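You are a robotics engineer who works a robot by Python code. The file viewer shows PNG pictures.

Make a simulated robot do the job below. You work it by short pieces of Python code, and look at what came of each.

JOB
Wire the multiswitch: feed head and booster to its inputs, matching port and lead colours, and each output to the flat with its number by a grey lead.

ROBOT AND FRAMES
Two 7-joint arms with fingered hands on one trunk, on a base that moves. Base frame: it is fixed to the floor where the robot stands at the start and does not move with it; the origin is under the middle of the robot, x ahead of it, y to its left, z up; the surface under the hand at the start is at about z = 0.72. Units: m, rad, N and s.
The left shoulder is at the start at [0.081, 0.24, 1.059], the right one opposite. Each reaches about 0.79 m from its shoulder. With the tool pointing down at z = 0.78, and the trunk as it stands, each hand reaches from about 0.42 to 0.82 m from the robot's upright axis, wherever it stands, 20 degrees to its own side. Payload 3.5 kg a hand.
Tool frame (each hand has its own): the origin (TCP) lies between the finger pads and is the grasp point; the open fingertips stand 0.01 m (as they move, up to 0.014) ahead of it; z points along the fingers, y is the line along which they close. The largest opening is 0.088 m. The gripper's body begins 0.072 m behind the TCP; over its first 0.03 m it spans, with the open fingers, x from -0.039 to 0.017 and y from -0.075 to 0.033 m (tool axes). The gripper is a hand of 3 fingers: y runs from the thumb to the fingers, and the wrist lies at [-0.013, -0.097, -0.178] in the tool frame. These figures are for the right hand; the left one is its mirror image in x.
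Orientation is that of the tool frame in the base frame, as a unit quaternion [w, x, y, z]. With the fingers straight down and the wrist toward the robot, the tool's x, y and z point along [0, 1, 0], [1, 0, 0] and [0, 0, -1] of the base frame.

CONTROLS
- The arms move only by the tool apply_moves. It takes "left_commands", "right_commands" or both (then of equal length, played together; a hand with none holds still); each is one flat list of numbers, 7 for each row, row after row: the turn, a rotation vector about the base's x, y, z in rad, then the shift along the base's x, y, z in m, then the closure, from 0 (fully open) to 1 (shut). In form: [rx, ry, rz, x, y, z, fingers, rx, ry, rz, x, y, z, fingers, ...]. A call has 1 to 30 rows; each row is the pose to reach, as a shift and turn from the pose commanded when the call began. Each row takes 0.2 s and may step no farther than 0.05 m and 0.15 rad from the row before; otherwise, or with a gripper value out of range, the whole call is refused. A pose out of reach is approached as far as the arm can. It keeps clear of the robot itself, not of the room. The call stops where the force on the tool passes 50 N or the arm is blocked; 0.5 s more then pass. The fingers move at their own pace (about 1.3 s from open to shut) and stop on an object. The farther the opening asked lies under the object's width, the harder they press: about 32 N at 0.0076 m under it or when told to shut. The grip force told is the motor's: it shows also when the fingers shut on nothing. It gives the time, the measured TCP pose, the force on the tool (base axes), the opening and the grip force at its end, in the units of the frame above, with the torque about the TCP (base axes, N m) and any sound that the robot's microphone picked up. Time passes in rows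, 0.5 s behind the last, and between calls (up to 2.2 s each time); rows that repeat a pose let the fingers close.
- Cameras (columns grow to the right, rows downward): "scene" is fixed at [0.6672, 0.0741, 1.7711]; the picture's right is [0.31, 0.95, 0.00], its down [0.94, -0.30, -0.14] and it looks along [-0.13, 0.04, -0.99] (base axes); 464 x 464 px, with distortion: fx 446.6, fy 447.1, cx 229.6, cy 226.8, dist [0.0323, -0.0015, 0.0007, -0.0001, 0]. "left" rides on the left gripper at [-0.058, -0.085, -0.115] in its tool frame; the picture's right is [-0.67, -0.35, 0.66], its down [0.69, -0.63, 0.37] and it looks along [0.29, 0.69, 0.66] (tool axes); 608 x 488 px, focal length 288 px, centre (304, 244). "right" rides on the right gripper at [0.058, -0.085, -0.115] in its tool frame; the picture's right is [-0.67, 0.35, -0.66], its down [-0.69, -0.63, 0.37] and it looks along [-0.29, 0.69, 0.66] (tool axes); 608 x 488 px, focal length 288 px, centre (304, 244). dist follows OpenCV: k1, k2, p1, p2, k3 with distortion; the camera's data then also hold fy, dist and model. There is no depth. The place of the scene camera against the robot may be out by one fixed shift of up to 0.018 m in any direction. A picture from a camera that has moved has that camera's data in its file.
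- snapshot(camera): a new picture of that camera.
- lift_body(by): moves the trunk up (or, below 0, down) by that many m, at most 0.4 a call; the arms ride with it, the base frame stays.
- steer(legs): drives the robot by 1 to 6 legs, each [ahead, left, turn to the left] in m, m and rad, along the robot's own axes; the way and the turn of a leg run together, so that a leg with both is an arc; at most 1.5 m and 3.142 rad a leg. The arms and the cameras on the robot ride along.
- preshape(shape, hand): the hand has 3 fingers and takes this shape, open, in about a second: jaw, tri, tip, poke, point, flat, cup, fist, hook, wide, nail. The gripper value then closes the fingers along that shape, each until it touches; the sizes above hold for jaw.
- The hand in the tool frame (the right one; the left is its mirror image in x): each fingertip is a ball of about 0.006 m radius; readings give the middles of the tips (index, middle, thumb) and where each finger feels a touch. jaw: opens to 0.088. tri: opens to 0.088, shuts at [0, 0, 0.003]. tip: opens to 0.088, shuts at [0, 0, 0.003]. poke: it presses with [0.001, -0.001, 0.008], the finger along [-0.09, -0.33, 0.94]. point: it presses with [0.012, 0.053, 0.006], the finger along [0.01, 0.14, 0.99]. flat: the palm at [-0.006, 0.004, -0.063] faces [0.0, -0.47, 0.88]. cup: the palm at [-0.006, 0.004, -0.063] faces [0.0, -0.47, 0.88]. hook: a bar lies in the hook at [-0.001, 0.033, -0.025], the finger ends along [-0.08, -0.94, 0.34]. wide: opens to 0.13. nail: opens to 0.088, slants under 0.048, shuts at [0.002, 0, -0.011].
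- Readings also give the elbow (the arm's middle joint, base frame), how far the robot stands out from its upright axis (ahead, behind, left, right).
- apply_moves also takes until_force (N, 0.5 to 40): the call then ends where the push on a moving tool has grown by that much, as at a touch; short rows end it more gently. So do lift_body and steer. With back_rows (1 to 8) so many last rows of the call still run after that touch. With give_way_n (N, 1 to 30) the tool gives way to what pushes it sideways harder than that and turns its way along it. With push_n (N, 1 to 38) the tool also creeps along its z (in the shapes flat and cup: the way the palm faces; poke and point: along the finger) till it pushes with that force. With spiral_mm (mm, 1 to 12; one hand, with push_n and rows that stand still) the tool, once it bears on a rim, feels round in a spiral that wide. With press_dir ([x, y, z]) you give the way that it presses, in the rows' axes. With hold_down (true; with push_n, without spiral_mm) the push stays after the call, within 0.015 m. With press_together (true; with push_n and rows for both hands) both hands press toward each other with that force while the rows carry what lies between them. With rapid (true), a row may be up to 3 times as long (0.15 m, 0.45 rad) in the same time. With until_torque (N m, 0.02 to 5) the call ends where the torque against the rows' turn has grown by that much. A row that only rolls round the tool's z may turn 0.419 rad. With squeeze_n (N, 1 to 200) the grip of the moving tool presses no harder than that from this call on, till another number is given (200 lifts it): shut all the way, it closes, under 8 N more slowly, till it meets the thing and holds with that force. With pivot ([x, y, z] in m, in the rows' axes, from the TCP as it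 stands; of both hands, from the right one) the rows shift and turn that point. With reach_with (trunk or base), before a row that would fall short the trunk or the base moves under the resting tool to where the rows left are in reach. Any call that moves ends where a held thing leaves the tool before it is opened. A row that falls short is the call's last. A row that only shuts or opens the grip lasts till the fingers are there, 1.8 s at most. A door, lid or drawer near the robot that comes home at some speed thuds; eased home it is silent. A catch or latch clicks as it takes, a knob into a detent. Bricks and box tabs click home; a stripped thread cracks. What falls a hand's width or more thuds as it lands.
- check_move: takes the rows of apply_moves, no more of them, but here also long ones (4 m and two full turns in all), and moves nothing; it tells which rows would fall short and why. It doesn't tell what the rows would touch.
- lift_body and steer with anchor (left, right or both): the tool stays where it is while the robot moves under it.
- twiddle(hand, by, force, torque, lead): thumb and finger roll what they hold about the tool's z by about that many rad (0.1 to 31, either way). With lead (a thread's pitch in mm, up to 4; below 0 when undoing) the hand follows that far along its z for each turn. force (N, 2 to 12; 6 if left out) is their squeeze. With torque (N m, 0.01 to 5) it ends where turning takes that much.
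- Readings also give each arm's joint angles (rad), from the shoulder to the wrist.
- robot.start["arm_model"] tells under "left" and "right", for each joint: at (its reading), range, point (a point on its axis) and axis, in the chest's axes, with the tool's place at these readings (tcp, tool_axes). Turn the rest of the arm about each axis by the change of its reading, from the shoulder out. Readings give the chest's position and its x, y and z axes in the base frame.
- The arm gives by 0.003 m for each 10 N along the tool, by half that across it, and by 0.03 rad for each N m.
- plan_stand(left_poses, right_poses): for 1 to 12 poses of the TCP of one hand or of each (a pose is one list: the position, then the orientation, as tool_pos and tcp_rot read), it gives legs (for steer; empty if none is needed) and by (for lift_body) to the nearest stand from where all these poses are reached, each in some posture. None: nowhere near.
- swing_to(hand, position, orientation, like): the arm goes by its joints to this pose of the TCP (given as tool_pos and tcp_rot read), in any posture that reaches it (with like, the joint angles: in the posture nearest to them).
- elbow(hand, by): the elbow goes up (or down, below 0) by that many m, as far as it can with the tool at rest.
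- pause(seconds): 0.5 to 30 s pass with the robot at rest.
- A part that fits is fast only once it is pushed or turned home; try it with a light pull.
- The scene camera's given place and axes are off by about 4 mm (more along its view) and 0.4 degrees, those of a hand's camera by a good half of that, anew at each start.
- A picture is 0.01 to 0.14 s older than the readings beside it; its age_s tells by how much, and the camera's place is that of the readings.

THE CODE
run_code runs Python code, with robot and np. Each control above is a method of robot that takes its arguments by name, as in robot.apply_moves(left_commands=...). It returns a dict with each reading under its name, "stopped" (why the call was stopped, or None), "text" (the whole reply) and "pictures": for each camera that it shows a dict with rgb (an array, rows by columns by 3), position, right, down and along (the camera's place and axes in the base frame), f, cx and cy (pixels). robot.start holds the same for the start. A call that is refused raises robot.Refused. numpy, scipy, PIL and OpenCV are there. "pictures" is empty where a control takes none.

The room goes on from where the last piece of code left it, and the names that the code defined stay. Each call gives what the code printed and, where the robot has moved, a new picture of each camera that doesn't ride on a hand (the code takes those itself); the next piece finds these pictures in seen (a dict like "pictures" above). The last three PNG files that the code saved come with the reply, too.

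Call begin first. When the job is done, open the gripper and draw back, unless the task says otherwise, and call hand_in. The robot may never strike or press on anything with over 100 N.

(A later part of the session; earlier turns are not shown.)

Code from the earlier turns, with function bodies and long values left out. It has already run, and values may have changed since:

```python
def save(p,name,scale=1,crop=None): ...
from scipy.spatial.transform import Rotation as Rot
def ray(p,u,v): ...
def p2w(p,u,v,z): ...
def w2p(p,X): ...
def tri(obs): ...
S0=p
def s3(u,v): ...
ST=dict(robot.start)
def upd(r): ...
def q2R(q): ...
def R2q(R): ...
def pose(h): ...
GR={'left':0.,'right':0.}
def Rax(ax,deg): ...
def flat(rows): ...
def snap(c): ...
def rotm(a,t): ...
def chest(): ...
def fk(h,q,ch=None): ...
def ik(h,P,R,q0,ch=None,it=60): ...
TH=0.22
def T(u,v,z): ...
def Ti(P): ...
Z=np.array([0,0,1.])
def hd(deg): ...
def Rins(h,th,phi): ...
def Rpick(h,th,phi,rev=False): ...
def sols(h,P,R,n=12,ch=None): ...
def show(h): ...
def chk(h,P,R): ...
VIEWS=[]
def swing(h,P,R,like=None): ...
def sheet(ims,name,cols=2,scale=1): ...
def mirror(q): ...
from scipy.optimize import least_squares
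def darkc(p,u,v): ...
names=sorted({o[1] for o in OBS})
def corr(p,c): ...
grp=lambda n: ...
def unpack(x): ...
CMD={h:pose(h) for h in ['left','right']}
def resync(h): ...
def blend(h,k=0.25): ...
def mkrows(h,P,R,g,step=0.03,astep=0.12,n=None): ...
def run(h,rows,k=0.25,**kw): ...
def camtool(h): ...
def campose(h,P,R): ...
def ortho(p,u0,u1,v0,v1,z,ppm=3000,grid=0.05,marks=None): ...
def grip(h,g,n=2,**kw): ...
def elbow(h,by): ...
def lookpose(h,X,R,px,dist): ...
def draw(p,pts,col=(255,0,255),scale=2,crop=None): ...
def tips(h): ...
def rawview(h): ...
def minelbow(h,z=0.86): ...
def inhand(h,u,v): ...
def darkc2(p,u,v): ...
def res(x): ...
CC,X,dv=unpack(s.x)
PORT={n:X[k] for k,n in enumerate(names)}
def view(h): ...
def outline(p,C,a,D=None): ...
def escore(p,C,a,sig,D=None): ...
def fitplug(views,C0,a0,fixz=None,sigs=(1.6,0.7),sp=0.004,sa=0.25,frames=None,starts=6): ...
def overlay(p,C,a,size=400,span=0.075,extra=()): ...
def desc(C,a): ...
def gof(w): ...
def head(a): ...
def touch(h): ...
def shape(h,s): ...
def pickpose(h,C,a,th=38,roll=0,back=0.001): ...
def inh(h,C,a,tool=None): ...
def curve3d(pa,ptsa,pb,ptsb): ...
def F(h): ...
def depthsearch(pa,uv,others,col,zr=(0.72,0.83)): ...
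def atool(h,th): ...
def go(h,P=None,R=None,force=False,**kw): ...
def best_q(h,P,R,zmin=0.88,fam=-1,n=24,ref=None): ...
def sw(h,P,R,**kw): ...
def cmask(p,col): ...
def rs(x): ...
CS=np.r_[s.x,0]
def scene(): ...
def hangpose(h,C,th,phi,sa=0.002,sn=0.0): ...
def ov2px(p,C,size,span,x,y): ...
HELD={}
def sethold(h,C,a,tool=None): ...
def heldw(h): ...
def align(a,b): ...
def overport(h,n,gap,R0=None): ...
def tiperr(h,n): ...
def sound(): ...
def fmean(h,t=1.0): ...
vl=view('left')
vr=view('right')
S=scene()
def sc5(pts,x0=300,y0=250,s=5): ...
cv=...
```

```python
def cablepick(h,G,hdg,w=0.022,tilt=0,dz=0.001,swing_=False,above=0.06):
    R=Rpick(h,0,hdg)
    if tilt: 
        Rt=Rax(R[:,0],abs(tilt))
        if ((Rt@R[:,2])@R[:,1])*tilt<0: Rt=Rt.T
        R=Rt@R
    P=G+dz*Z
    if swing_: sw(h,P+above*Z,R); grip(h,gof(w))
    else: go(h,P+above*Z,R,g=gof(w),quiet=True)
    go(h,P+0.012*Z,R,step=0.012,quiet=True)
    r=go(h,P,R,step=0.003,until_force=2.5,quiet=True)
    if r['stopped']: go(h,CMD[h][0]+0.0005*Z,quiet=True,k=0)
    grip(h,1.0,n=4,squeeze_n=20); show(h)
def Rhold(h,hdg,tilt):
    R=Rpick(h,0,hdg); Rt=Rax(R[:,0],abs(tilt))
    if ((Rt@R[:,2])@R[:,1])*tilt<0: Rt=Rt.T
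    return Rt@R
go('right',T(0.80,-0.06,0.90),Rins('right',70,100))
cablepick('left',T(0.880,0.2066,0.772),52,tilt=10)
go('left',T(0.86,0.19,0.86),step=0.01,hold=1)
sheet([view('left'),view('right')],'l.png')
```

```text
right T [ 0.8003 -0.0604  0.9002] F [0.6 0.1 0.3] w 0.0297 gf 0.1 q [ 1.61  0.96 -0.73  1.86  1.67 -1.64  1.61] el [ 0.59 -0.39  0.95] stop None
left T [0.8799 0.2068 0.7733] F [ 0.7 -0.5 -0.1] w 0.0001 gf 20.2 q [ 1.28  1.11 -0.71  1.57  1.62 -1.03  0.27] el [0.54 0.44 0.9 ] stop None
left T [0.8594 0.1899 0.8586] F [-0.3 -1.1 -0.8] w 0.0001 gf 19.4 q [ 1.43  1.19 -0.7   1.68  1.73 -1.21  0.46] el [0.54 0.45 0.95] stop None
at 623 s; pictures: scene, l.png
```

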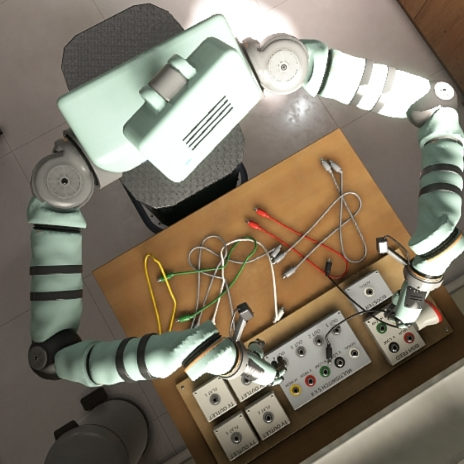

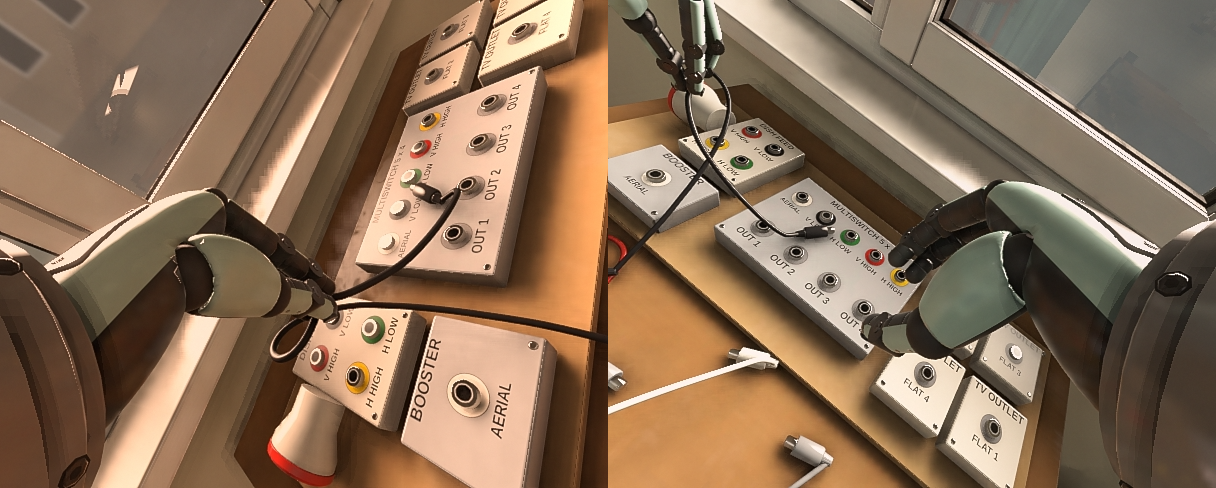

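```python
go('left',T(0.88,0.15,0.95),Rhold('left',58,20),step=0.01,astep=0.05,quiet=True)
go('left',T(0.90,0.13,1.02),Rhold('left',65,25),step=0.01,astep=0.05,hold=8)
go('right',T(0.87,-0.03,0.86),Rins('right',70,100),hold=2)
vl=view('left'); vr=view('right'); sheet([vl,vr],'l.png')
```

```text
left T [0.9006 0.1297 1.0209] F [-0.1  0.1  0.1] w 0.0001 gf 20.0 q [ 1.77  1.06 -0.72  1.6   1.49 -1.32  0.88] el [0.59 0.4  1.  ] stop None
right T [ 0.8703 -0.0312  0.8608] F [-0.1  0.   0.6] w 0.03 gf 0.1 q [ 1.62  0.76 -0.77  1.53  1.51 -1.52  1.39] el [ 0.62 -0.34  0.93] stop None
at 633 s; pictures: scene, l.png
```

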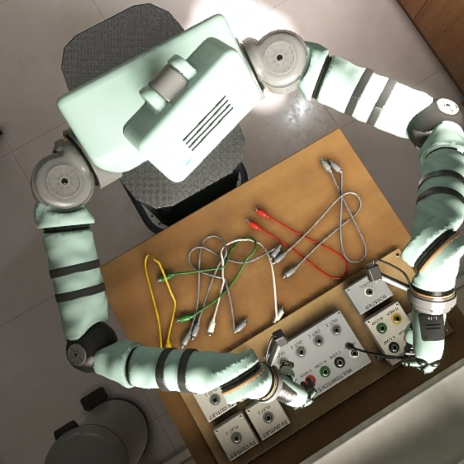

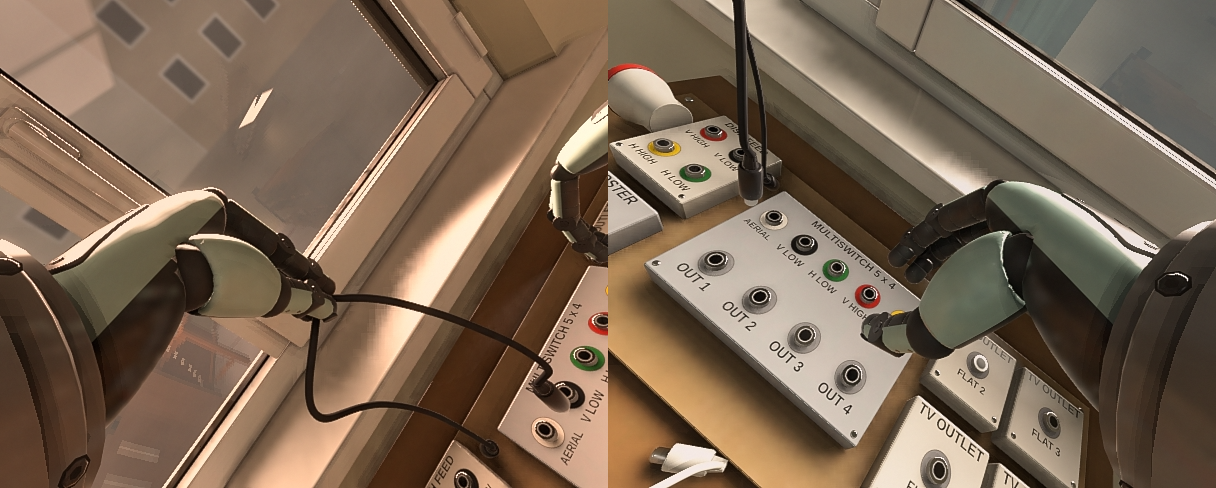

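```python
OT={'left':'right','right':'left'}
def go2(dP,step=0.01,hold=0,dP2=None,first='right',quiet=True,**kw):
    d={first:np.array(dP,float),OT[first]:np.array(dP if dP2 is None else dP2,float)}
    n=max(1,int(np.ceil(max(np.linalg.norm(x) for x in d.values())/step))); assert n+hold<=30
    rows={h:[[0,0,0,*(d[h]*min(1,(i+1)/n)),GR[h]] for i in range(n+hold)] for h in d}
    c=robot.check_move(left_commands=flat(rows['left']),right_commands=flat(rows['right']))['text']
    if 'fall short' in c: print('REFUSED',c.split('\n')[:2]); raise RuntimeError('short')
    r=upd(robot.apply_moves(left_commands=flat(rows['left']),right_commands=flat(rows['right']),**kw))
    for h in d:
        if r['stopped']: resync(h)
        else: CMD[h]=(CMD[h][0]+d[h],CMD[h][1]); blend(h)
    if not quiet or r['stopped']: show(first)
    return r
def grasp(h,C,th,phi,sa=0.001,sq=10,close=True,back=0.03):
    o=OT[h]; d=hd(phi)
    P,R=hangpose(h,C,th,phi,sa)
    go(h,P-back*d,R,g=gof(0.032),step=0.015,hold=3,quiet=True); va=view(h); vb=view(o)
    C,ax,sc=fitplug([va,vb],C,-Z,starts=3,sa=0.1); print(desc(C,ax),round(sc,1))
    P,R=hangpose(h,C,th,phi,sa)
    go(h,P,R,step=0.006,hold=3,quiet=True); v0=view(h); v1=view(o)
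    C2,ax,sc=fitplug([v0,v1],C,-Z,starts=3,sa=0.1,sp=0.003); print(desc(C2,ax),round(sc,1),inh(h,C2,ax))
    P2,_=hangpose(h,C2,th,phi,sa); e=P2-pose(h)[0]
    ims=[overlay(va,C,-Z,300,0.07),overlay(v0,C2,ax,300,0.07),overlay(v1,C2,ax,300,0.07)]
    if np.linalg.norm(e)>0.006: print('too far off',e); sheet(ims,'r.png',4); return None
    if np.linalg.norm(e)>0.0015: go(h,CMD[h][0]+e,R,step=0.003,hold=2,quiet=True,k=0)
    if close:
        grip(h,gof(0.021),n=3); grip(h,1.0,n=4,squeeze_n=sq); print('w',ST[h+'_gripper_width'],'gf',ST[h+'_finger_force'],touch(h),ST['stopped'])
        a,n=atool(h,th); HELD[h]=(sa*a+np.array([0,0,0.0035]),a)
        ims.append(overlay(view(h),*heldw(h),300,0.07))
    sheet(ims,'r.png',4); return C2
X,e=tri([(vl,553,394),(vr,143,183)]); print(Ti(X),e)
C=grasp('right',X,72,100)
```

```text
[0.8815 0.0863 0.8382] [[4.8, 3.5], [3.8, -2.6]]
C [0.8817 0.088  0.8395] head -12.0 pitch -88.2 5.8
C [0.8813 0.0886 0.8399] head -37.8 pitch -85.9 5.9 inhand c [0.2 0.2 4. ] th 68.9 yaw 2.8
w 0.0087 gf 10.3 [[0.0046, 0.0074, 0.0022], [-0.0044, 0.0056, 0.0069], [0.0006, -0.0047, 0.0016]] None
at 642 s; pictures: scene, r.png
```

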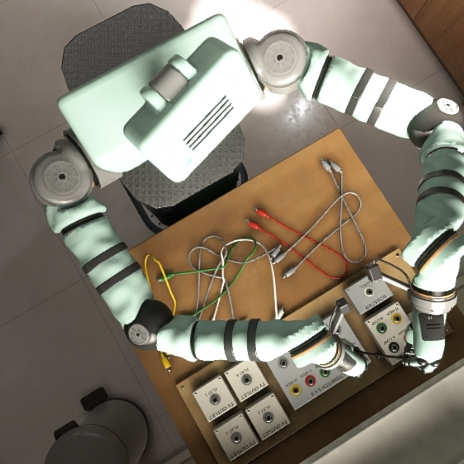

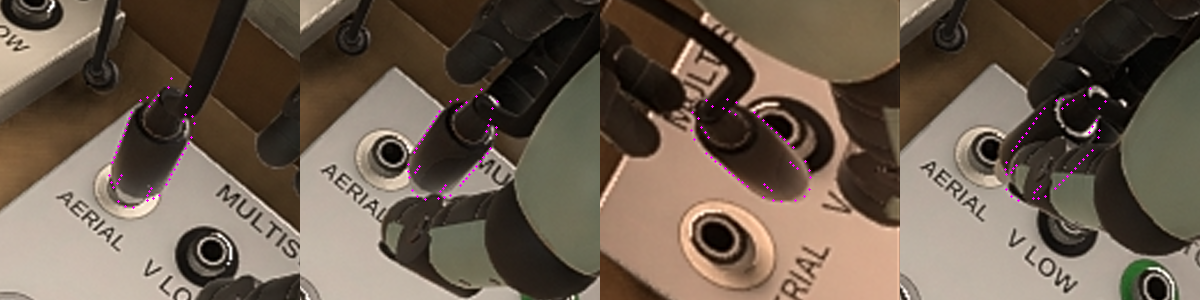

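```python
def portfix(p,excl=None,lim=4):
    # shift the camera so that visible sockets land on their known places
    ob=[]
    for n in names:
        if n in USED: continue
        u,v=w2p(p,PORT[n])
        if not(15<u<593 and 15<v<473) or inhand(p['hand'],u,v) or (PORT[n]-p['position'])@p['along']<0.05: continue
        c=darkc2(p,u,v)
        if c and np.hypot(c[0]-u,c[1]-v)<lim: ob.append((PORT[n],c[:2]))
    if not ob: return p
    X=np.array([o[0] for o in ob]); U=np.array([o[1] for o in ob])
    s=least_squares(lambda x:np.r_[((w2p(corr(p,np.r_[x,0]),X)-U)/0.3).ravel(),x[:3]/0.0006,x[3:]/0.002],np.zeros(6),x_scale=0.001,loss='soft_l1')
    q=corr(p,np.r_[s.x,0]); q['nfix']=len(ob); return q
USED=set()
def refit(h,sp=0.002,sa=0.15,img=True,n=None):
    va=portfix(view(h)); vb=portfix(view(OT[h])); C,a=heldw(h)
    C,a,sc=fitplug([va,vb],C,a,starts=5,sp=sp,sa=sa); sethold(h,C,a); print(inh(h,C,a),round(sc,1),va.get('nfix'),vb.get('nfix'))
    ex=[PORT[n]] if n else []
    return [overlay(va,C,a,400,0.06,ex),overlay(vb,C,a,400,0.06,ex)]
def moveover(h,n,gap,follow=1.0):
    P,R=overport(h,n,gap); dP=P-CMD[h][0]
    if np.linalg.norm(Rot.from_matrix(R@CMD[h][1].T).as_rotvec())>0.005:
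        C,a=heldw(h); c=HELD[h][0]; go(h,C-R@c+(CMD[h][0]-pose(h)[0]),R,astep=0.05,quiet=True)
        dP=P-CMD[h][0]
    go2(dP,step=0.008,dP2=dP*follow,first=h,hold=2); print('tip',tiperr(h,n))
ims=refit('right')
moveover('right','vl',0.007)
ims+=refit('right',n='vl'); print(tiperr('right','vl'))
sheet(ims,'r.png',2)
```

```text
inhand c [1.4 2.1 5.5] th 76.5 yaw -0.8 5.0 10 1
tip (array([-0. ,  1.1,  7.9]), 0.2)
inhand c [0.9 1.5 5.5] th 75.9 yaw -0.7 4.6 9 1
(array([-0.5,  0.3,  7.8]), 0.7)
at 645 s; pictures: scene, r.png
```

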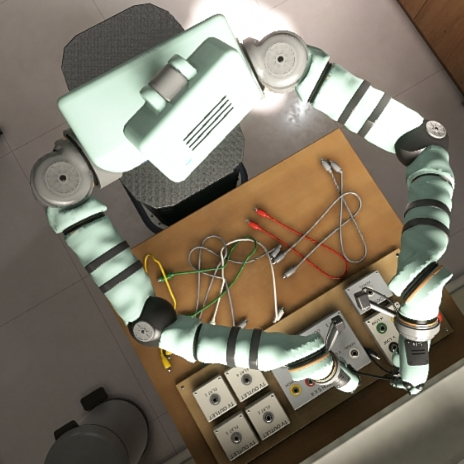

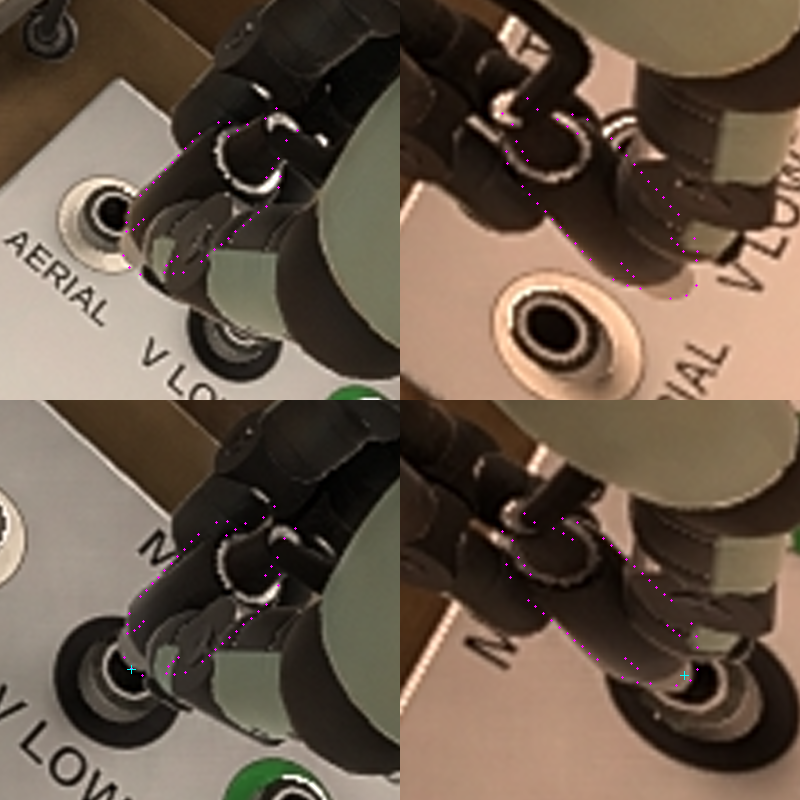

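```python
vb0=view('left'); vb=portfix(vb0)
c=w2p(vb,PORT['vl']); cr=(int(c[0])-110,int(c[1])-110,min(608,int(c[0])+70),min(488,int(c[1])+80))
sheet([draw(vb0,PORT.values(),scale=3,crop=cr),draw(vb,PORT.values(),scale=3,crop=cr)],'l.png'); print(c,vb.get('nfix'))
```

```text
[573.0988 416.8586] 1
at 645 s; pictures: l.png
```

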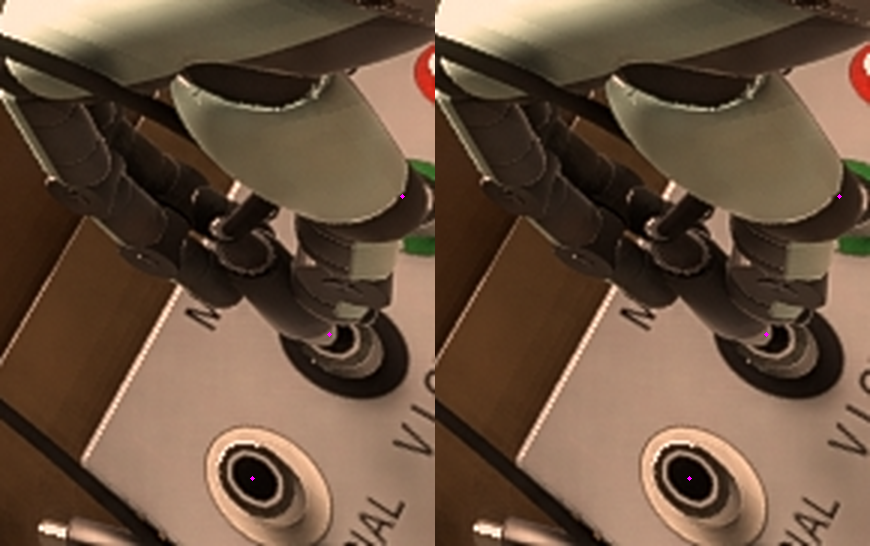

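```python
P,R=overport('right','vl',0.007); e=P-pose('right')[0]; e[2]=0
go2(e,hold=1)
r=go2(-0.018*Z,step=0.001,until_force=6,quiet=False); print(tiperr('right','vl'),sound(),touch('right'))
ims=refit('right',n='vl'); print(tiperr('right','vl')); sheet(ims,'r.png')
```

```text
right T [0.9174 0.0612 0.784 ] F [ 1.1 -1.1  1.1] w 0.0071 gf 10.3 q [ 1.71  0.39 -0.9   1.05  1.24 -1.33  1.25] el [ 0.63 -0.22  0.92] stop stopped in row 15 (right hand): the force on the tool changed by as much as was asked; the commanded pose now lies on the row's line, as far along as the tool got
(array([ 1. , -2.4, -3.3]), 0.7) [] [[0.0048, 0.0081, 0.0026], [-0.0034, 0.0075, 0.007], [0.0, -0.0042, 0.0023]]
inhand c [2.1 2.1 6.2] th 77.1 yaw -0.7 4.6 8 1
(array([ 1.2, -0.6, -3.7]), 0.6)
at 649 s; pictures: scene, r.png
```

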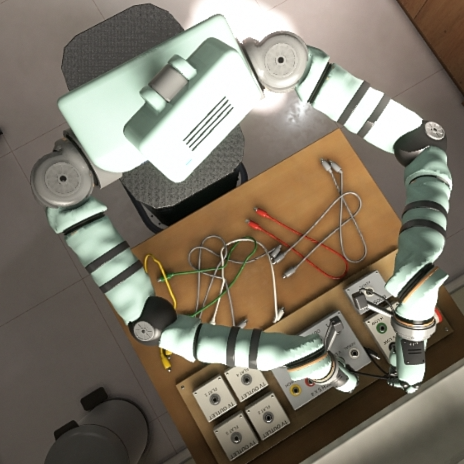

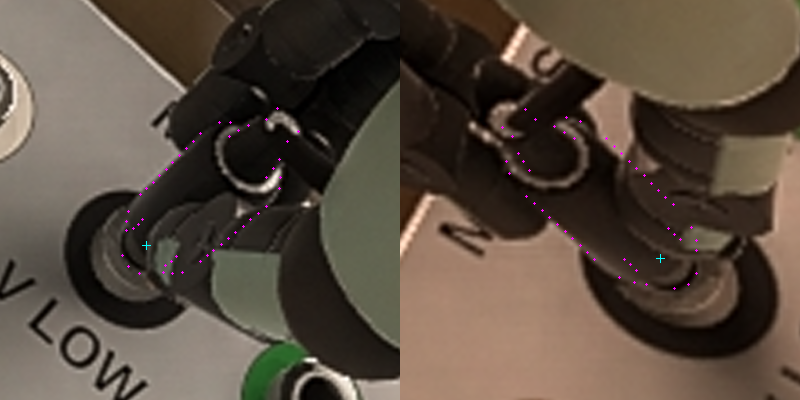

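```python
def cagepose(h,n,phi,zball,th=87):
    R=Rins(h,th,phi); X=PORT[n].copy(); X[2]=zball
    return X-R@np.array([0,0.0012,0.0035]),R
def goexact(h,P,R,step=0.004,astep=0.05):
    go(h,P,R,step=step,astep=astep,hold=1,quiet=True)
    e=P-pose(h)[0]
    if np.linalg.norm(e)>0.0009: go(h,CMD[h][0]+0.7*e,hold=1,quiet=True,k=0)
grip('right',gof(0.0145),n=3); print(ST['right_gripper_width'],touch('right'))
P,R=cagepose('right','vl',100,0.799)
goexact('right',P,R); show('right')
va=view('right')
grip('right',gof(0.0035),n=4,squeeze_n=6); show('right'); print(touch('right'),ST['right_fingertips'])
Cg=PORT['vl']+0.017*Z
sheet([overlay(v,Cg,-Z,400,0.06,[PORT['vl']]) for v in (va,view('right'),view('left'))],'r.png',3)
```

```text
0.0152 None
right T [0.9181 0.0658 0.8007] F [-0.3 -1.   0.3] w 0.015 gf 0.0 q [ 1.82  0.31 -0.95  0.94  1.25 -1.49  1.25] el [ 0.63 -0.19  0.94] stop None
right T [0.9181 0.0655 0.8006] F [-0.8 -1.4  1.5] w 0.0076 gf 2.5 q [ 1.82  0.31 -0.95  0.94  1.25 -1.49  1.25] el [ 0.63 -0.19  0.94] stop None
[-, [-0.0039, 0.0047, 0.0031], [-0.0012, -0.0009, 0.0037]] [[0.0052, 0.007, 0.0022], [-0.0069, 0.0093, 0.0035], [-0.0003, -0.0068, 0.0006]]
at 654 s; pictures: scene, r.png
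```

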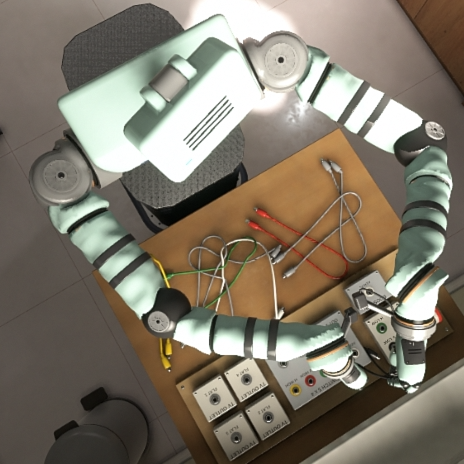

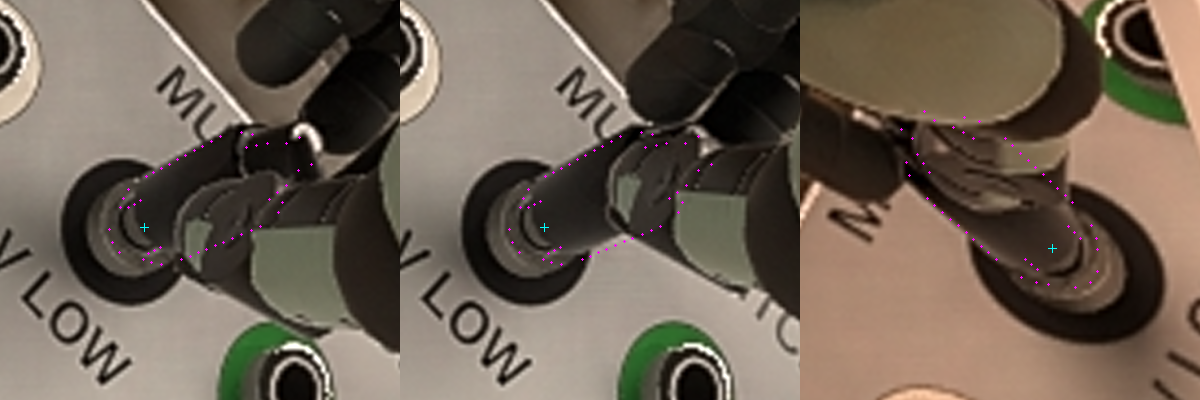

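```python
z0=pose('right')[0][2]
r=go2(-0.016*Z,dP2=-0.005*Z,step=0.001,until_force=15,quiet=False); print('down',z0-pose('right')[0][2],sound(),touch('right'),ST['right_fingertips'])
va=portfix(view('right')); vb=view('left')
Cg=PORT['vl']+0.012*Z
sheet([overlay(v,Cg,-Z,500,0.06,[PORT['vl']]) for v in (va,vb)],'r.png',2)
```

```text
right T [0.9165 0.0643 0.7927] F [ 2.3 -2.2 12.9] w 0.0048 gf 5.2 q [ 1.8   0.3  -0.96  0.93  1.23 -1.47  1.25] el [ 0.63 -0.19  0.93] stop None
down 0.007900000000000018 ['heard: snap'] [-, [-0.0048, 0.003, 0.0061], [0.0011, -0.0042, 0.0025]] [[0.0073, 0.0062, 0.0036], [-0.0071, 0.0064, 0.0007], [0.0008, -0.0075, 0.0011]]
at 658 s; pictures: scene, r.png
```

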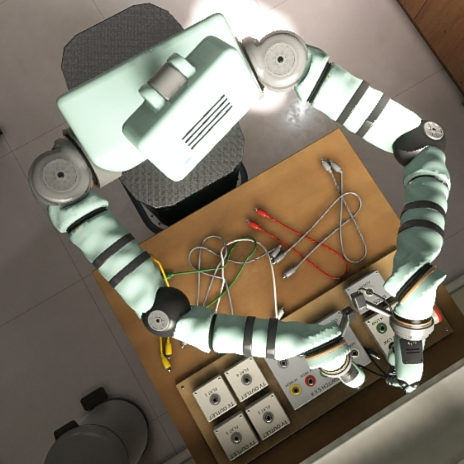

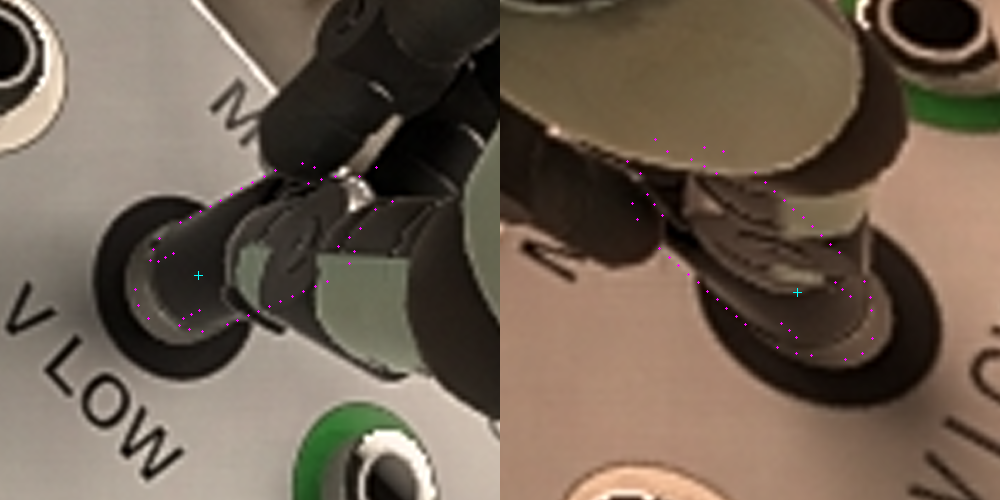

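```python
def unhand(h,up=0.045,w=0.022):
    resync(h); go(h,CMD[h][0]+0.006*Z,step=0.003,quiet=True,force=True)
    grip(h,gof(w),n=3)
    go(h,CMD[h][0]+up*Z,step=0.008,quiet=True)
def seat(h,n,size=400):
    va=portfix(view(h)); vb=portfix(view(OT[h])); Cg=PORT[n]+0.012*Z
    return [overlay(v,Cg,-Z,size,0.07,[PORT[n]]) for v in (va,vb)]
unhand('right'); USED.add('vl')
go('right',CMD['right'][0]-0.06*hd(100),Rins('right',70,100),step=0.012,hold=1)
sheet(seat('right','vl'),'r.png'); sheet([view('left'),view('right')],'l.png')
```

```text
right T [0.9174 0.066  0.7937] F [-0.1 -2.   3.1] w 0.0049 gf 3.2 q [ 1.81  0.3  -0.95  0.93  1.24 -1.48  1.25] el [ 0.63 -0.19  0.94] stop None
  !! off target
right T [0.9271 0.007  0.8369] F [ 0.5  0.3 -0.5] w 0.0229 gf 0.0 q [ 1.69  0.54 -0.77  1.13  1.41 -1.39  1.17] el [ 0.63 -0.27  0.93] stop None
at 664 s; pictures: scene, r.png, l.png
```

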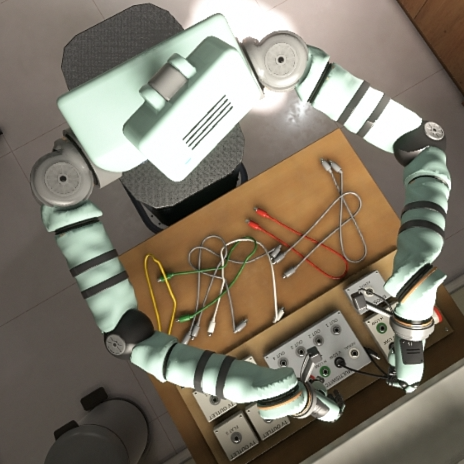

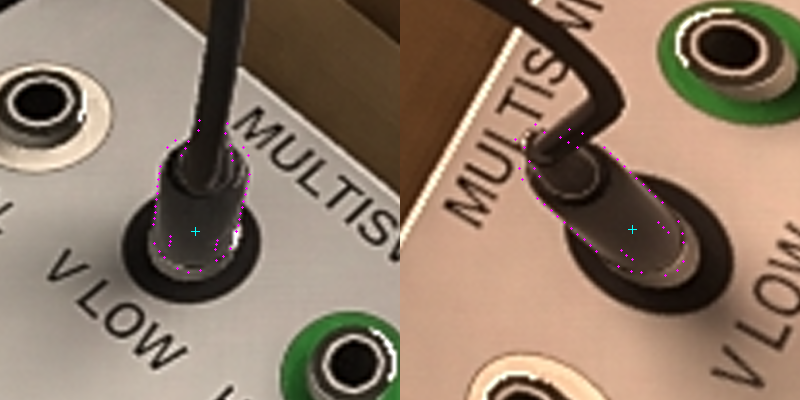

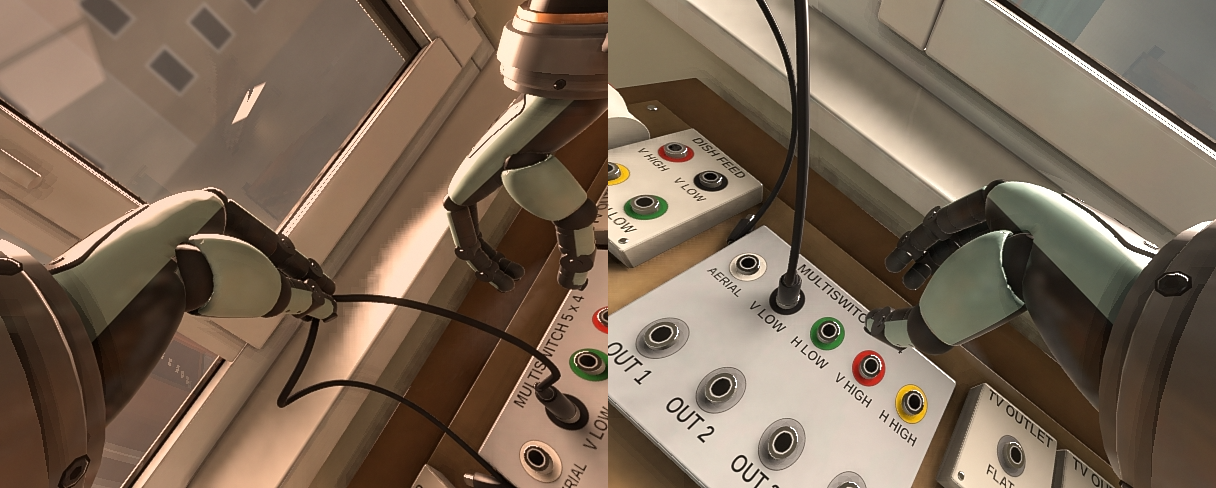

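```python
go('right',T(0.82,-0.08,0.88),Rins('right',70,105))
go('left',T(0.86,0.15,0.94),Rhold('left',75,15),step=0.01,astep=0.05,quiet=True)
go('left',T(0.82,0.17,0.87),Rhold('left',85,5),step=0.01,astep=0.05,hold=2); print(F('left'))
sheet([view('left'),view('right')],'l.png')
```

```text
right T [ 0.819  -0.0805  0.8791] F [ 0.1 -0.6 -0.3] w 0.0227 gf 0.1 q [ 1.51  0.95 -0.66  1.77  1.67 -1.56  1.36] el [ 0.59 -0.39  0.93] stop None
left T [0.8201 0.1699 0.8699] F [0.9 3.5 0.2] w 0.0001 gf 20.5 q [ 1.63  1.18 -0.91  1.94  1.54 -1.68  1.55] el [0.56 0.43 0.98] stop None
[0.9 3.5 0.2]
at 672 s; pictures: scene, l.png
```

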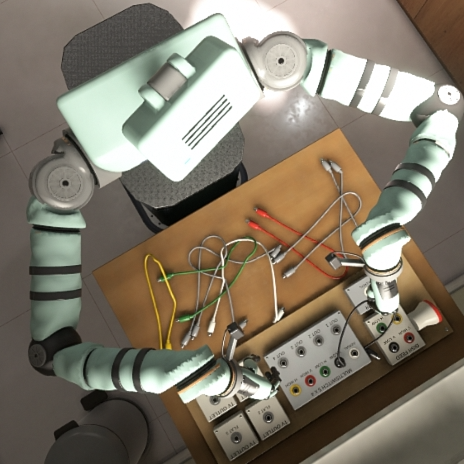

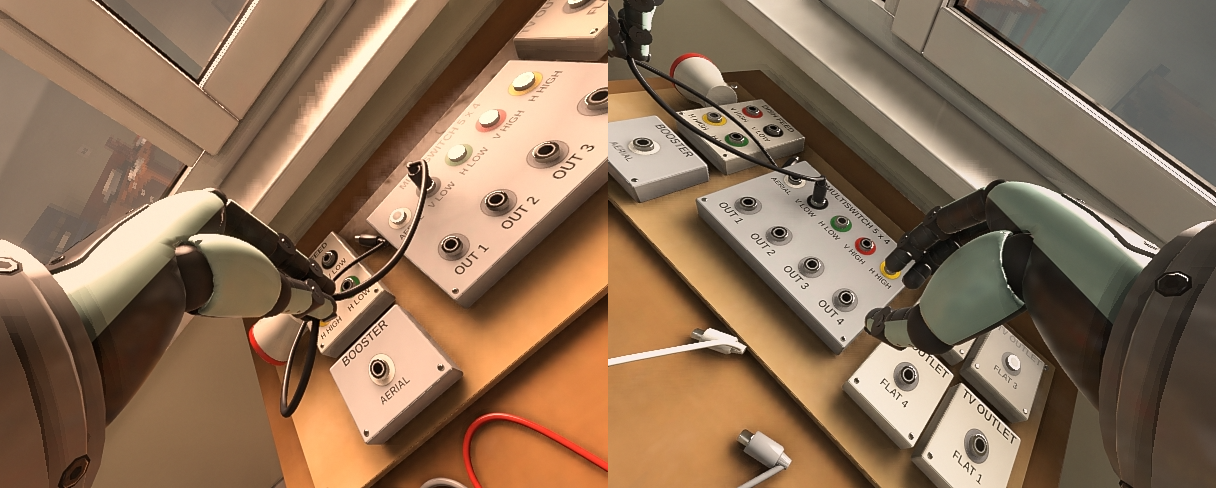

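```python
print(np.round(Ti(fmean('left')),1))
go('left',T(0.82,0.18,0.81),step=0.008,hold=2,until_force=4); print(np.round(Ti(fmean('left')),1))
grip('left',gof(0.035),n=4)
go('left',T(0.81,0.19,0.88),step=0.012,quiet=True)
go('left',T(0.79,0.30,0.90),Rins('left',65,-95),hold=2)
vl=view('left'); vr=view('right'); S=scene()
sheet([vl,vr],'l.png'); save(S,'s.png',5,(300,240,440,380))
```

```text
[0.  0.2 0.5]
left T [0.8196 0.1788 0.8102] F [-0.3  0.2  0. ] w 0.0001 gf 20.0 q [ 1.48  1.18 -0.92  1.97  1.37 -1.56  1.53] el [0.55 0.44 0.95] stop None
[ 0.  -0.8 -0.7]
left T [0.7895 0.2999 0.8995] F [0.2 0.3 0.1] w 0.0354 gf 0.1 q [ 1.22  1.64 -0.58  1.81  2.09 -1.14  0.9 ] el [0.44 0.52 1.01] stop None
at 682 s; pictures: scene, l.png, s.png
```

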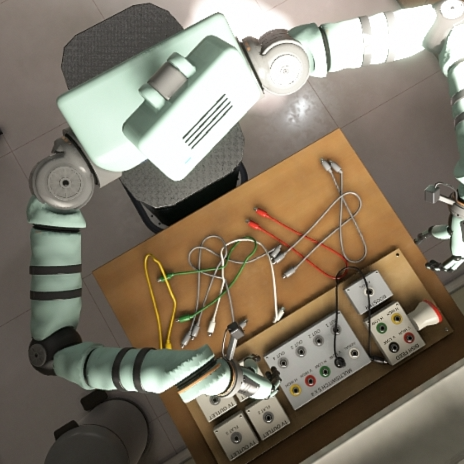

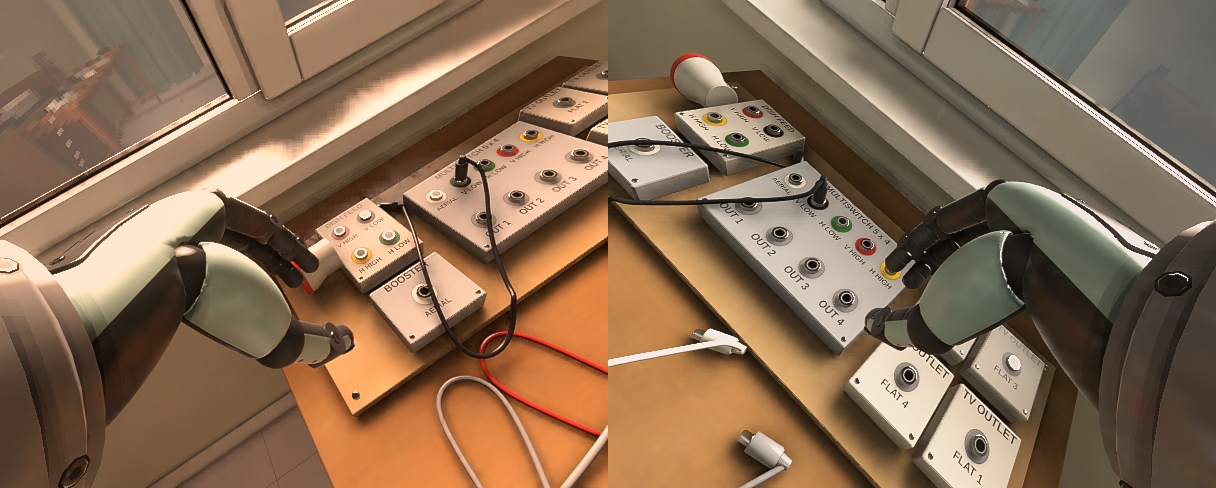

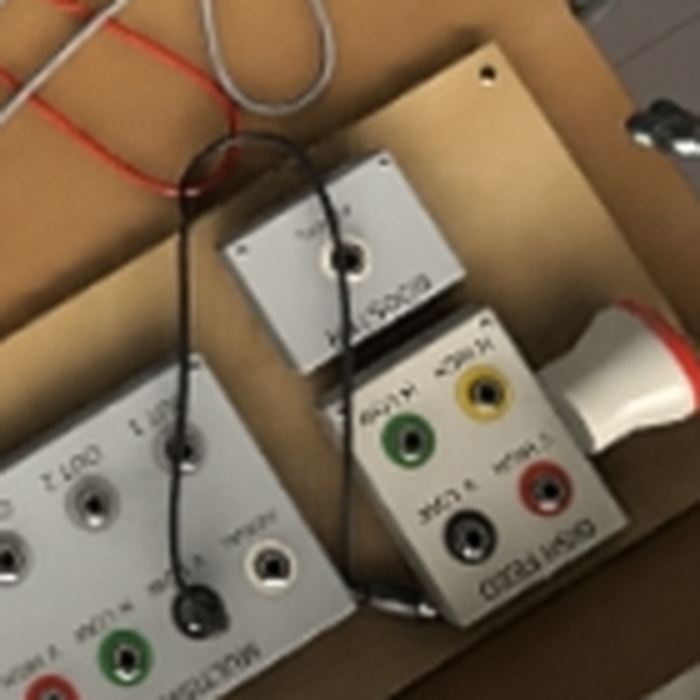

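```python
S0c=corr(S0,CS)
for uv in [(405,3),(432,40),(462,75)]: print('cabinet foot',Ti(p2w(S0c,*uv,0.0)))
# sill front edge from two hand pictures
Va=corr(VIEWS[0],CC['right']); Vb=corr(VIEWS[1],CC['right']); Vc=corr(VIEWS[2],CC['right'])
X,e=tri([(Va,439,164),(Vb,393,165),(Vc,1113-608,184)]); print('sill corner',Ti(X),e)
X,e=tri([(Va,373,127),(Vb,333,101),(Vc,1046-608,124)]); print('frame corner',Ti(X),e)
X,e=tri([(Vb,277,216),(corr(VIEWS[10],CC['left']),1062-608,689-488)]); print('table far corner',Ti(X),e)
cv=curve3d(vl,[(410,220),(422,262),(435,300),(450,335),(465,351),(482,356),(500,348),(512,330),(514,300)],S,sc5([(350,590),(350,420),(346,300),(338,220),(320,170),(290,142),(250,132),(212,148),(188,185),(184,250),(183,350)],300,240))
print(np.cumsum([0]+[np.linalg.norm(cv[i+1]-cv[i]) for i in range(len(cv)-1)]))
```

```text
cabinet foot [-0.0125  1.2016  0.    ]
cabinet foot [ 0.1869  1.2078 -0.    ]
cabinet foot [0.3807 1.2286 0.    ]
sill corner [ 1.0357 -0.4306  0.8285] [[-0.6, 0.8], [0.6, -0.6], [0.2, -0.1]]
frame corner [ 1.1686 -0.4006  0.8371] [[0.3, -2.0], [-0.5, 1.6], [-0.2, 0.7]]
table far corner [ 1.0907 -0.3229  0.6992] [[-0.1, -0.6], [0.2, 0.6]]
[0.9041 0.1542 0.7607] [[0.2, 0.1], [0.1, 0.1]]
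[0.8449 0.1877 0.7693] [[0.3, 0.1], [0.1, 0.1]]
[0.8055 0.2078 0.7708] [[-0.1, -0.1], [-0.0, 0.0]]
[0.778  0.2159 0.7566] [[0.2, 0.1], [0.0, 0.1]]
[0.7641 0.2126 0.7453] [[-0.1, -0.1], [-0.0, 0.0]]
[0.7649 0.1824 0.681 ] [[-0.0, 0.0], [-0.0, 0.0]]
[0.7522 0.186  0.7393] [[0.0, 0.0], [-0.0, 0.0]]
[0.75   0.187  0.7837] [[0.0, 0.0], [-0.0, 0.0]]
[0.7556 0.1901 0.8259] [[-0.1, -0.1], [-0.0, 0.0]]
[0.     0.0686 0.1128 0.1448 0.163  0.2341 0.2938 0.3384 0.381 ]
at 682 s; pictures: none, as the robot has not moved
```

```python
def base(): x,y,t=ST['robot x, y, heading']; return np.r_[Ti([x,y,0])[:2],t]
def drive(u,v,**kw):
    b=base(); d=Rax('z',-np.degrees(b[2]-TH))@np.array([u-b[0],v-b[1],0])
    r=upd(robot.steer(legs=[[float(d[0]),float(d[1]),0.0]],**kw)); resync('left'); resync('right'); print('base',base(),r['stopped'])
def porterr(h):
    p=view(h); q=portfix(p,lim=8); tcp=pose(h)[0]
    Rp=np.array([p['right'],p['down'],p['along']]).T; Rq=np.array([q['right'],q['down'],q['along']]).T
    X=np.array([0.9,0.25,0.76]); d=q['position']+Rq@Rp.T@(tcp-p['position'])-tcp
    print(h,'fix',q.get('nfix'),np.round(Ti(d)*1000,1))
print(base()); porterr('right')
go('left',T(0.74,0.28,0.92),Rins('left',65,-95),quiet=True)
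drive(0.205,0.12)
go('right',T(0.82,0.03,0.88),hold=2); porterr('right')
vr=view('right'); save(draw(vr,PORT.values(),scale=2,crop=(0,40,400,400)),'r.png')
```

```text
[ 0.1881 -0.0016  0.219 ]
right fix 9 [-0.4 -0.5 -0.2]
base [0.2068 0.1232 0.222 ] None
right T [0.8212 0.0334 0.8801] F [-0.4  0.7 -0.3] w 0.0227 gf 0.0 q [ 1.5   1.   -0.66  1.84  1.7  -1.57  1.39] el [ 0.6  -0.28  0.93] stop None
right fix 5 [ 0.8 -0.5 -0.3]
at 685 s; pictures: scene, r.png
```

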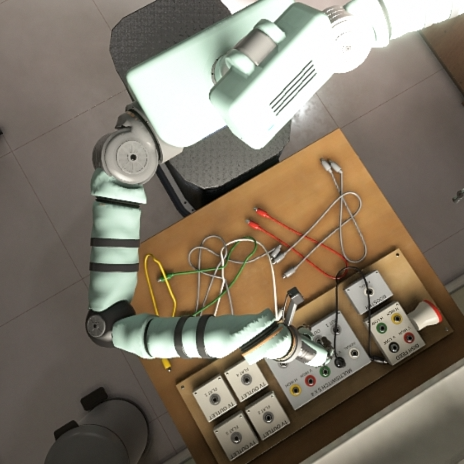

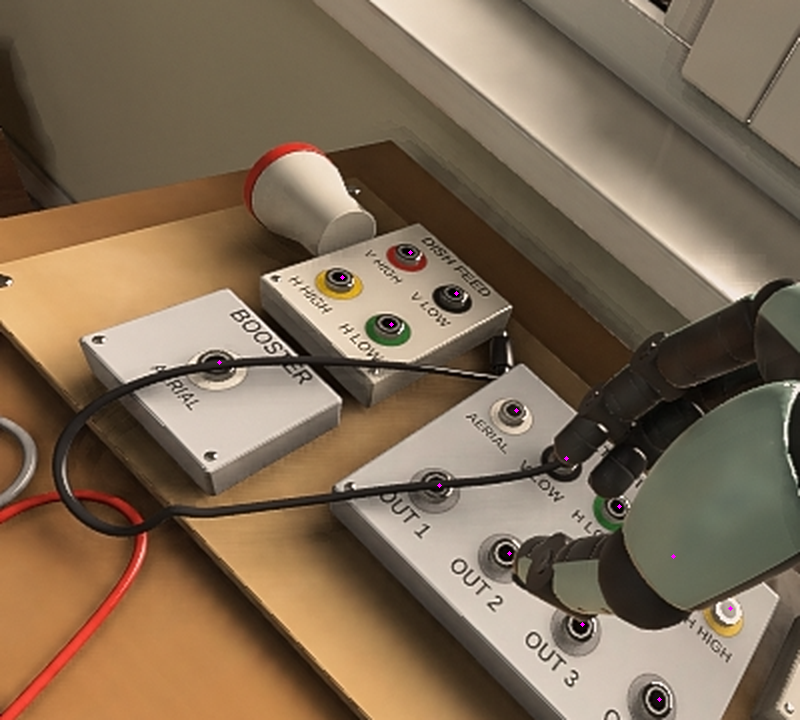

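```python
def sc2(pts,x0,y0,s): return [(x0+(x+.5)/s-.5,y0+(y+.5)/s-.5) for x,y in pts]
cv=curve3d(vr,sc2([(200,365),(140,380),(90,410),(65,445),(60,480),(80,520),(120,533)],0,40,2),S,sc5([(350,420),(346,300),(338,220),(320,170),(290,142),(250,132),(212,148),(188,185),(184,250)],300,240))
for hdg in (-110,-125,-140):
    for tilt in (0,15):
        b=best_q('right',T(0.765,0.21,0.76),Rhold('right',hdg,tilt),n=12); print(hdg,tilt,*(b[1:] if b else [None]))
```

```text
[0.815  0.2053 0.764 ] [[0.4, -0.1], [-0.0, -0.1]]
[0.7948 0.2146 0.7577] [[0.3, -0.1], [-0.0, -0.0]]
[0.7756 0.2175 0.7477] [[0.2, -0.1], [-0.0, -0.0]]
[0.762  0.2111 0.7413] [[0.1, -0.0], [-0.0, 0.0]]
[0.7529 0.1939 0.7461] [[0.1, -0.0], [-0.0, 0.0]]
[0.7524 0.1894 0.7203] [[1.8, -1.2], [-0.4, -0.4]]
[0.7689 0.2441 0.5889] [[0.1, -0.0], [-0.0, 0.0]]
-110 0 0.465797515270987 [ 2.4385  0.2434 -1.9964  1.5069  1.8881 -1.4042  2.5362] [ 0.614  -0.0025  1.0956]
-110 15 0.09715908115532335 [ 2.0168  0.2509 -1.5607  1.5705  1.6192 -2.2313  2.9048] [ 0.646  -0.0311  0.9817]
-125 0 0.16935590718992577 [ 2.2343  0.2296 -1.7426  1.3755  1.9721 -1.8737  2.8326] [ 0.6332 -0.0094  1.0409]
-125 15 0.007580651315617359 [ 2.3517  0.0813 -1.9255  1.3671  1.9878 -1.922   2.9944] [0.609  0.0362 1.0554]
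-140 0 0.14495294286761595 [ 2.441   0.0712 -2.0528  1.2055  2.3326 -1.6883  2.857 ] [0.5987 0.0425 1.0763]
-140 15 0.15722575138295936 [ 2.5896 -0.1945 -2.3445  1.1114  2.5202 -1.658   2.8447] [0.5469 0.1067 1.073 ]
at 685 s; pictures: none, as the robot has not moved
```

```python
go('right',T(0.78,0.06,0.90),quiet=True)
G=T(0.759,0.206,0.742); R=Rhold('right',-112,0)
q,ok=ik('right',G+0.1*Z,R,[2.44,0.24,-2.0,1.5,1.89,-1.4,2.54]); print(q,ok)
swing('right',G+0.1*Z,R,q); resync('right')
cablepick('right',G,-112,dz=0.0)
go('right',T(0.80,0.17,0.86),Rins('right',85,80),step=0.01,astep=0.05,hold=1)
sheet([view('left'),view('right')],'l.png')
```

```text
[ 2.5853  0.3325 -1.9362  1.5325  2.077  -1.5066  2.4775] True
right T [0.7591 0.206  0.8425] F [0.3 0.3 0.3] w 0.0227 gf 0.0 q [ 2.57  0.35 -1.92  1.54  2.07 -1.52  2.49] el [ 0.59 -0.02  1.15] stop None
right T [0.759  0.2059 0.7535] F [-1.2 -0.9  1.1] w 0.0226 gf 0.0 q [ 2.43  0.24 -2.    1.54  1.88 -1.42  2.61] el [ 0.61 -0.    1.1 ] stop stopped in row 2 (right hand): the force on the tool changed by as much as was asked; the commanded pose now lies on the row's line, as far along as the tool got
right T [0.7585 0.2064 0.7538] F [-0.1 -0.2 -0.1] w 0.0 gf 20.0 q [ 2.43  0.24 -2.    1.54  1.89 -1.42  2.61] el [ 0.61 -0.    1.1 ] stop None
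right T [0.8    0.1687 0.859 ] F [ 0.   0.1 -0.5] w 0.0 gf 20.0 q [ 2.48  0.58 -1.87  1.66  1.81 -1.33  2.23] el [ 0.61 -0.1   1.14] stop None
at 699 s; pictures: scene, l.png
```

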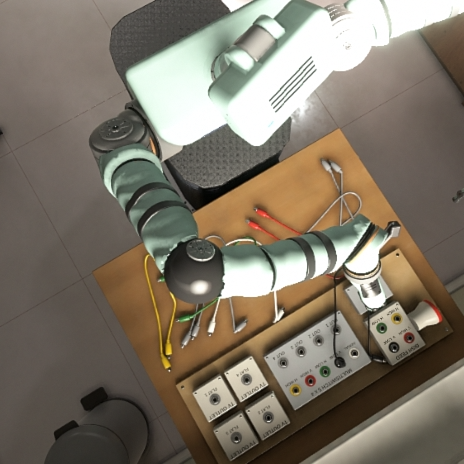

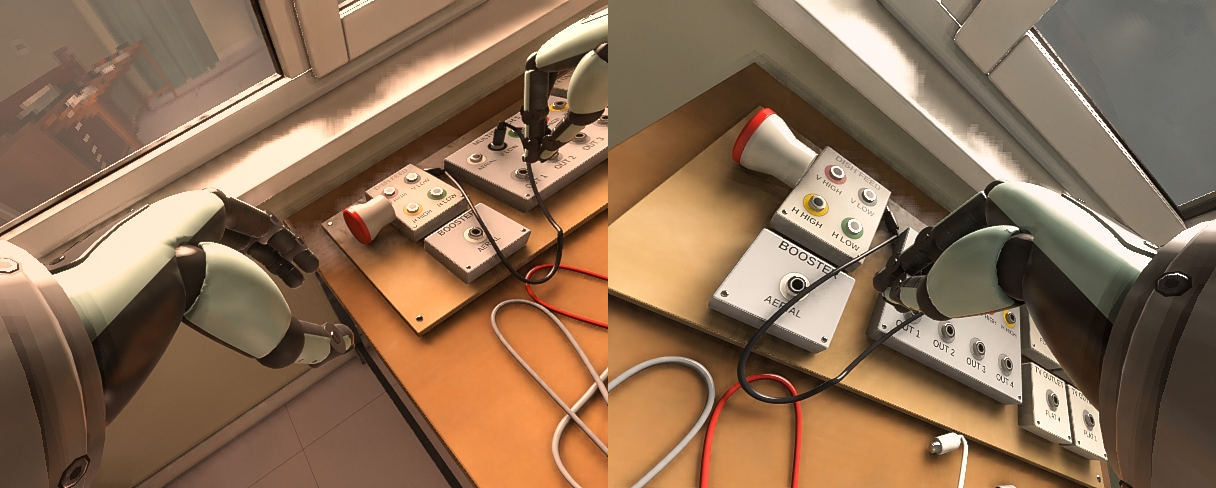

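```python
vl=view('left'); vr=view('right')
cv=curve3d(vr,[(140,350),(134,365),(138,385),(152,398),(170,400),(195,397)],vl,[(490,235),(505,260),(518,277),(528,282),(540,279),(552,270),(560,255),(562,238)])
def descend(h,P,R=None,f=3.5,step=0.003):
    for it in range(3):
        r=go(h,P,R,step=step,until_force=f,quiet=True)
        if not r['stopped']: return False
        if touch(h): return True
    return True
def cablepick(h,G,hdg,w=0.022,tilt=0,dz=0.001,swing_=False,above=0.06):
    R=Rhold(h,hdg,tilt); P=G+dz*Z; P[2]=max(P[2],0.729)
    if swing_: sw(h,P+above*Z,R); grip(h,gof(w))
    else: go(h,P+above*Z,R,g=gof(w),quiet=True)
    go(h,P+0.012*Z,R,step=0.012,quiet=True)
    if descend(h,P,R): go(h,CMD[h][0]+0.0005*Z,quiet=True,k=0)
    grip(h,1.0,n=4,squeeze_n=20); show(h)
```

```text
[0.7719 0.2089 0.7474] [[-0.0, 0.1], [-0.1, -0.0]]
[0.764  0.2065 0.7386] [[0.0, -0.1], [0.1, 0.1]]
[0.7542 0.1973 0.7364] [[0.0, -0.0], [0.0, 0.0]]
[0.7485 0.1879 0.753 ] [[0.1, -0.5], [0.4, 0.2]]
[0.7537 0.172  0.7314] [[0.2, -1.1], [0.7, 0.3]]
[0.7684 0.139  0.6757] [[-0.0, 0.0], [-0.0, -0.0]]
at 702 s; pictures: none, as the robot has not moved
```

```python
cablepick('right',T(0.7545,0.1965,0.7365),-114,w=0.016,dz=0.001)
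go('right',T(0.79,0.18,0.84),Rins('right',85,75),step=0.01,astep=0.05,hold=1)
sheet([view('left'),view('right')],'l.png')
```

```text
right T [0.7545 0.1976 0.7367] F [-0.1  0.2 -0.9] w 0.0 gf 20.2 q [ 2.41  0.24 -2.03  1.56  1.87 -1.41  2.66] el [ 0.61 -0.    1.09] stop None
right T [0.7901 0.1792 0.8393] F [ 0.2 -0.4 -0.5] w 0.0 gf 20.0 q [ 2.5   0.51 -1.91  1.65  1.83 -1.36  2.37] el [ 0.61 -0.07  1.14] stop None
at 712 s; pictures: scene, l.png
```

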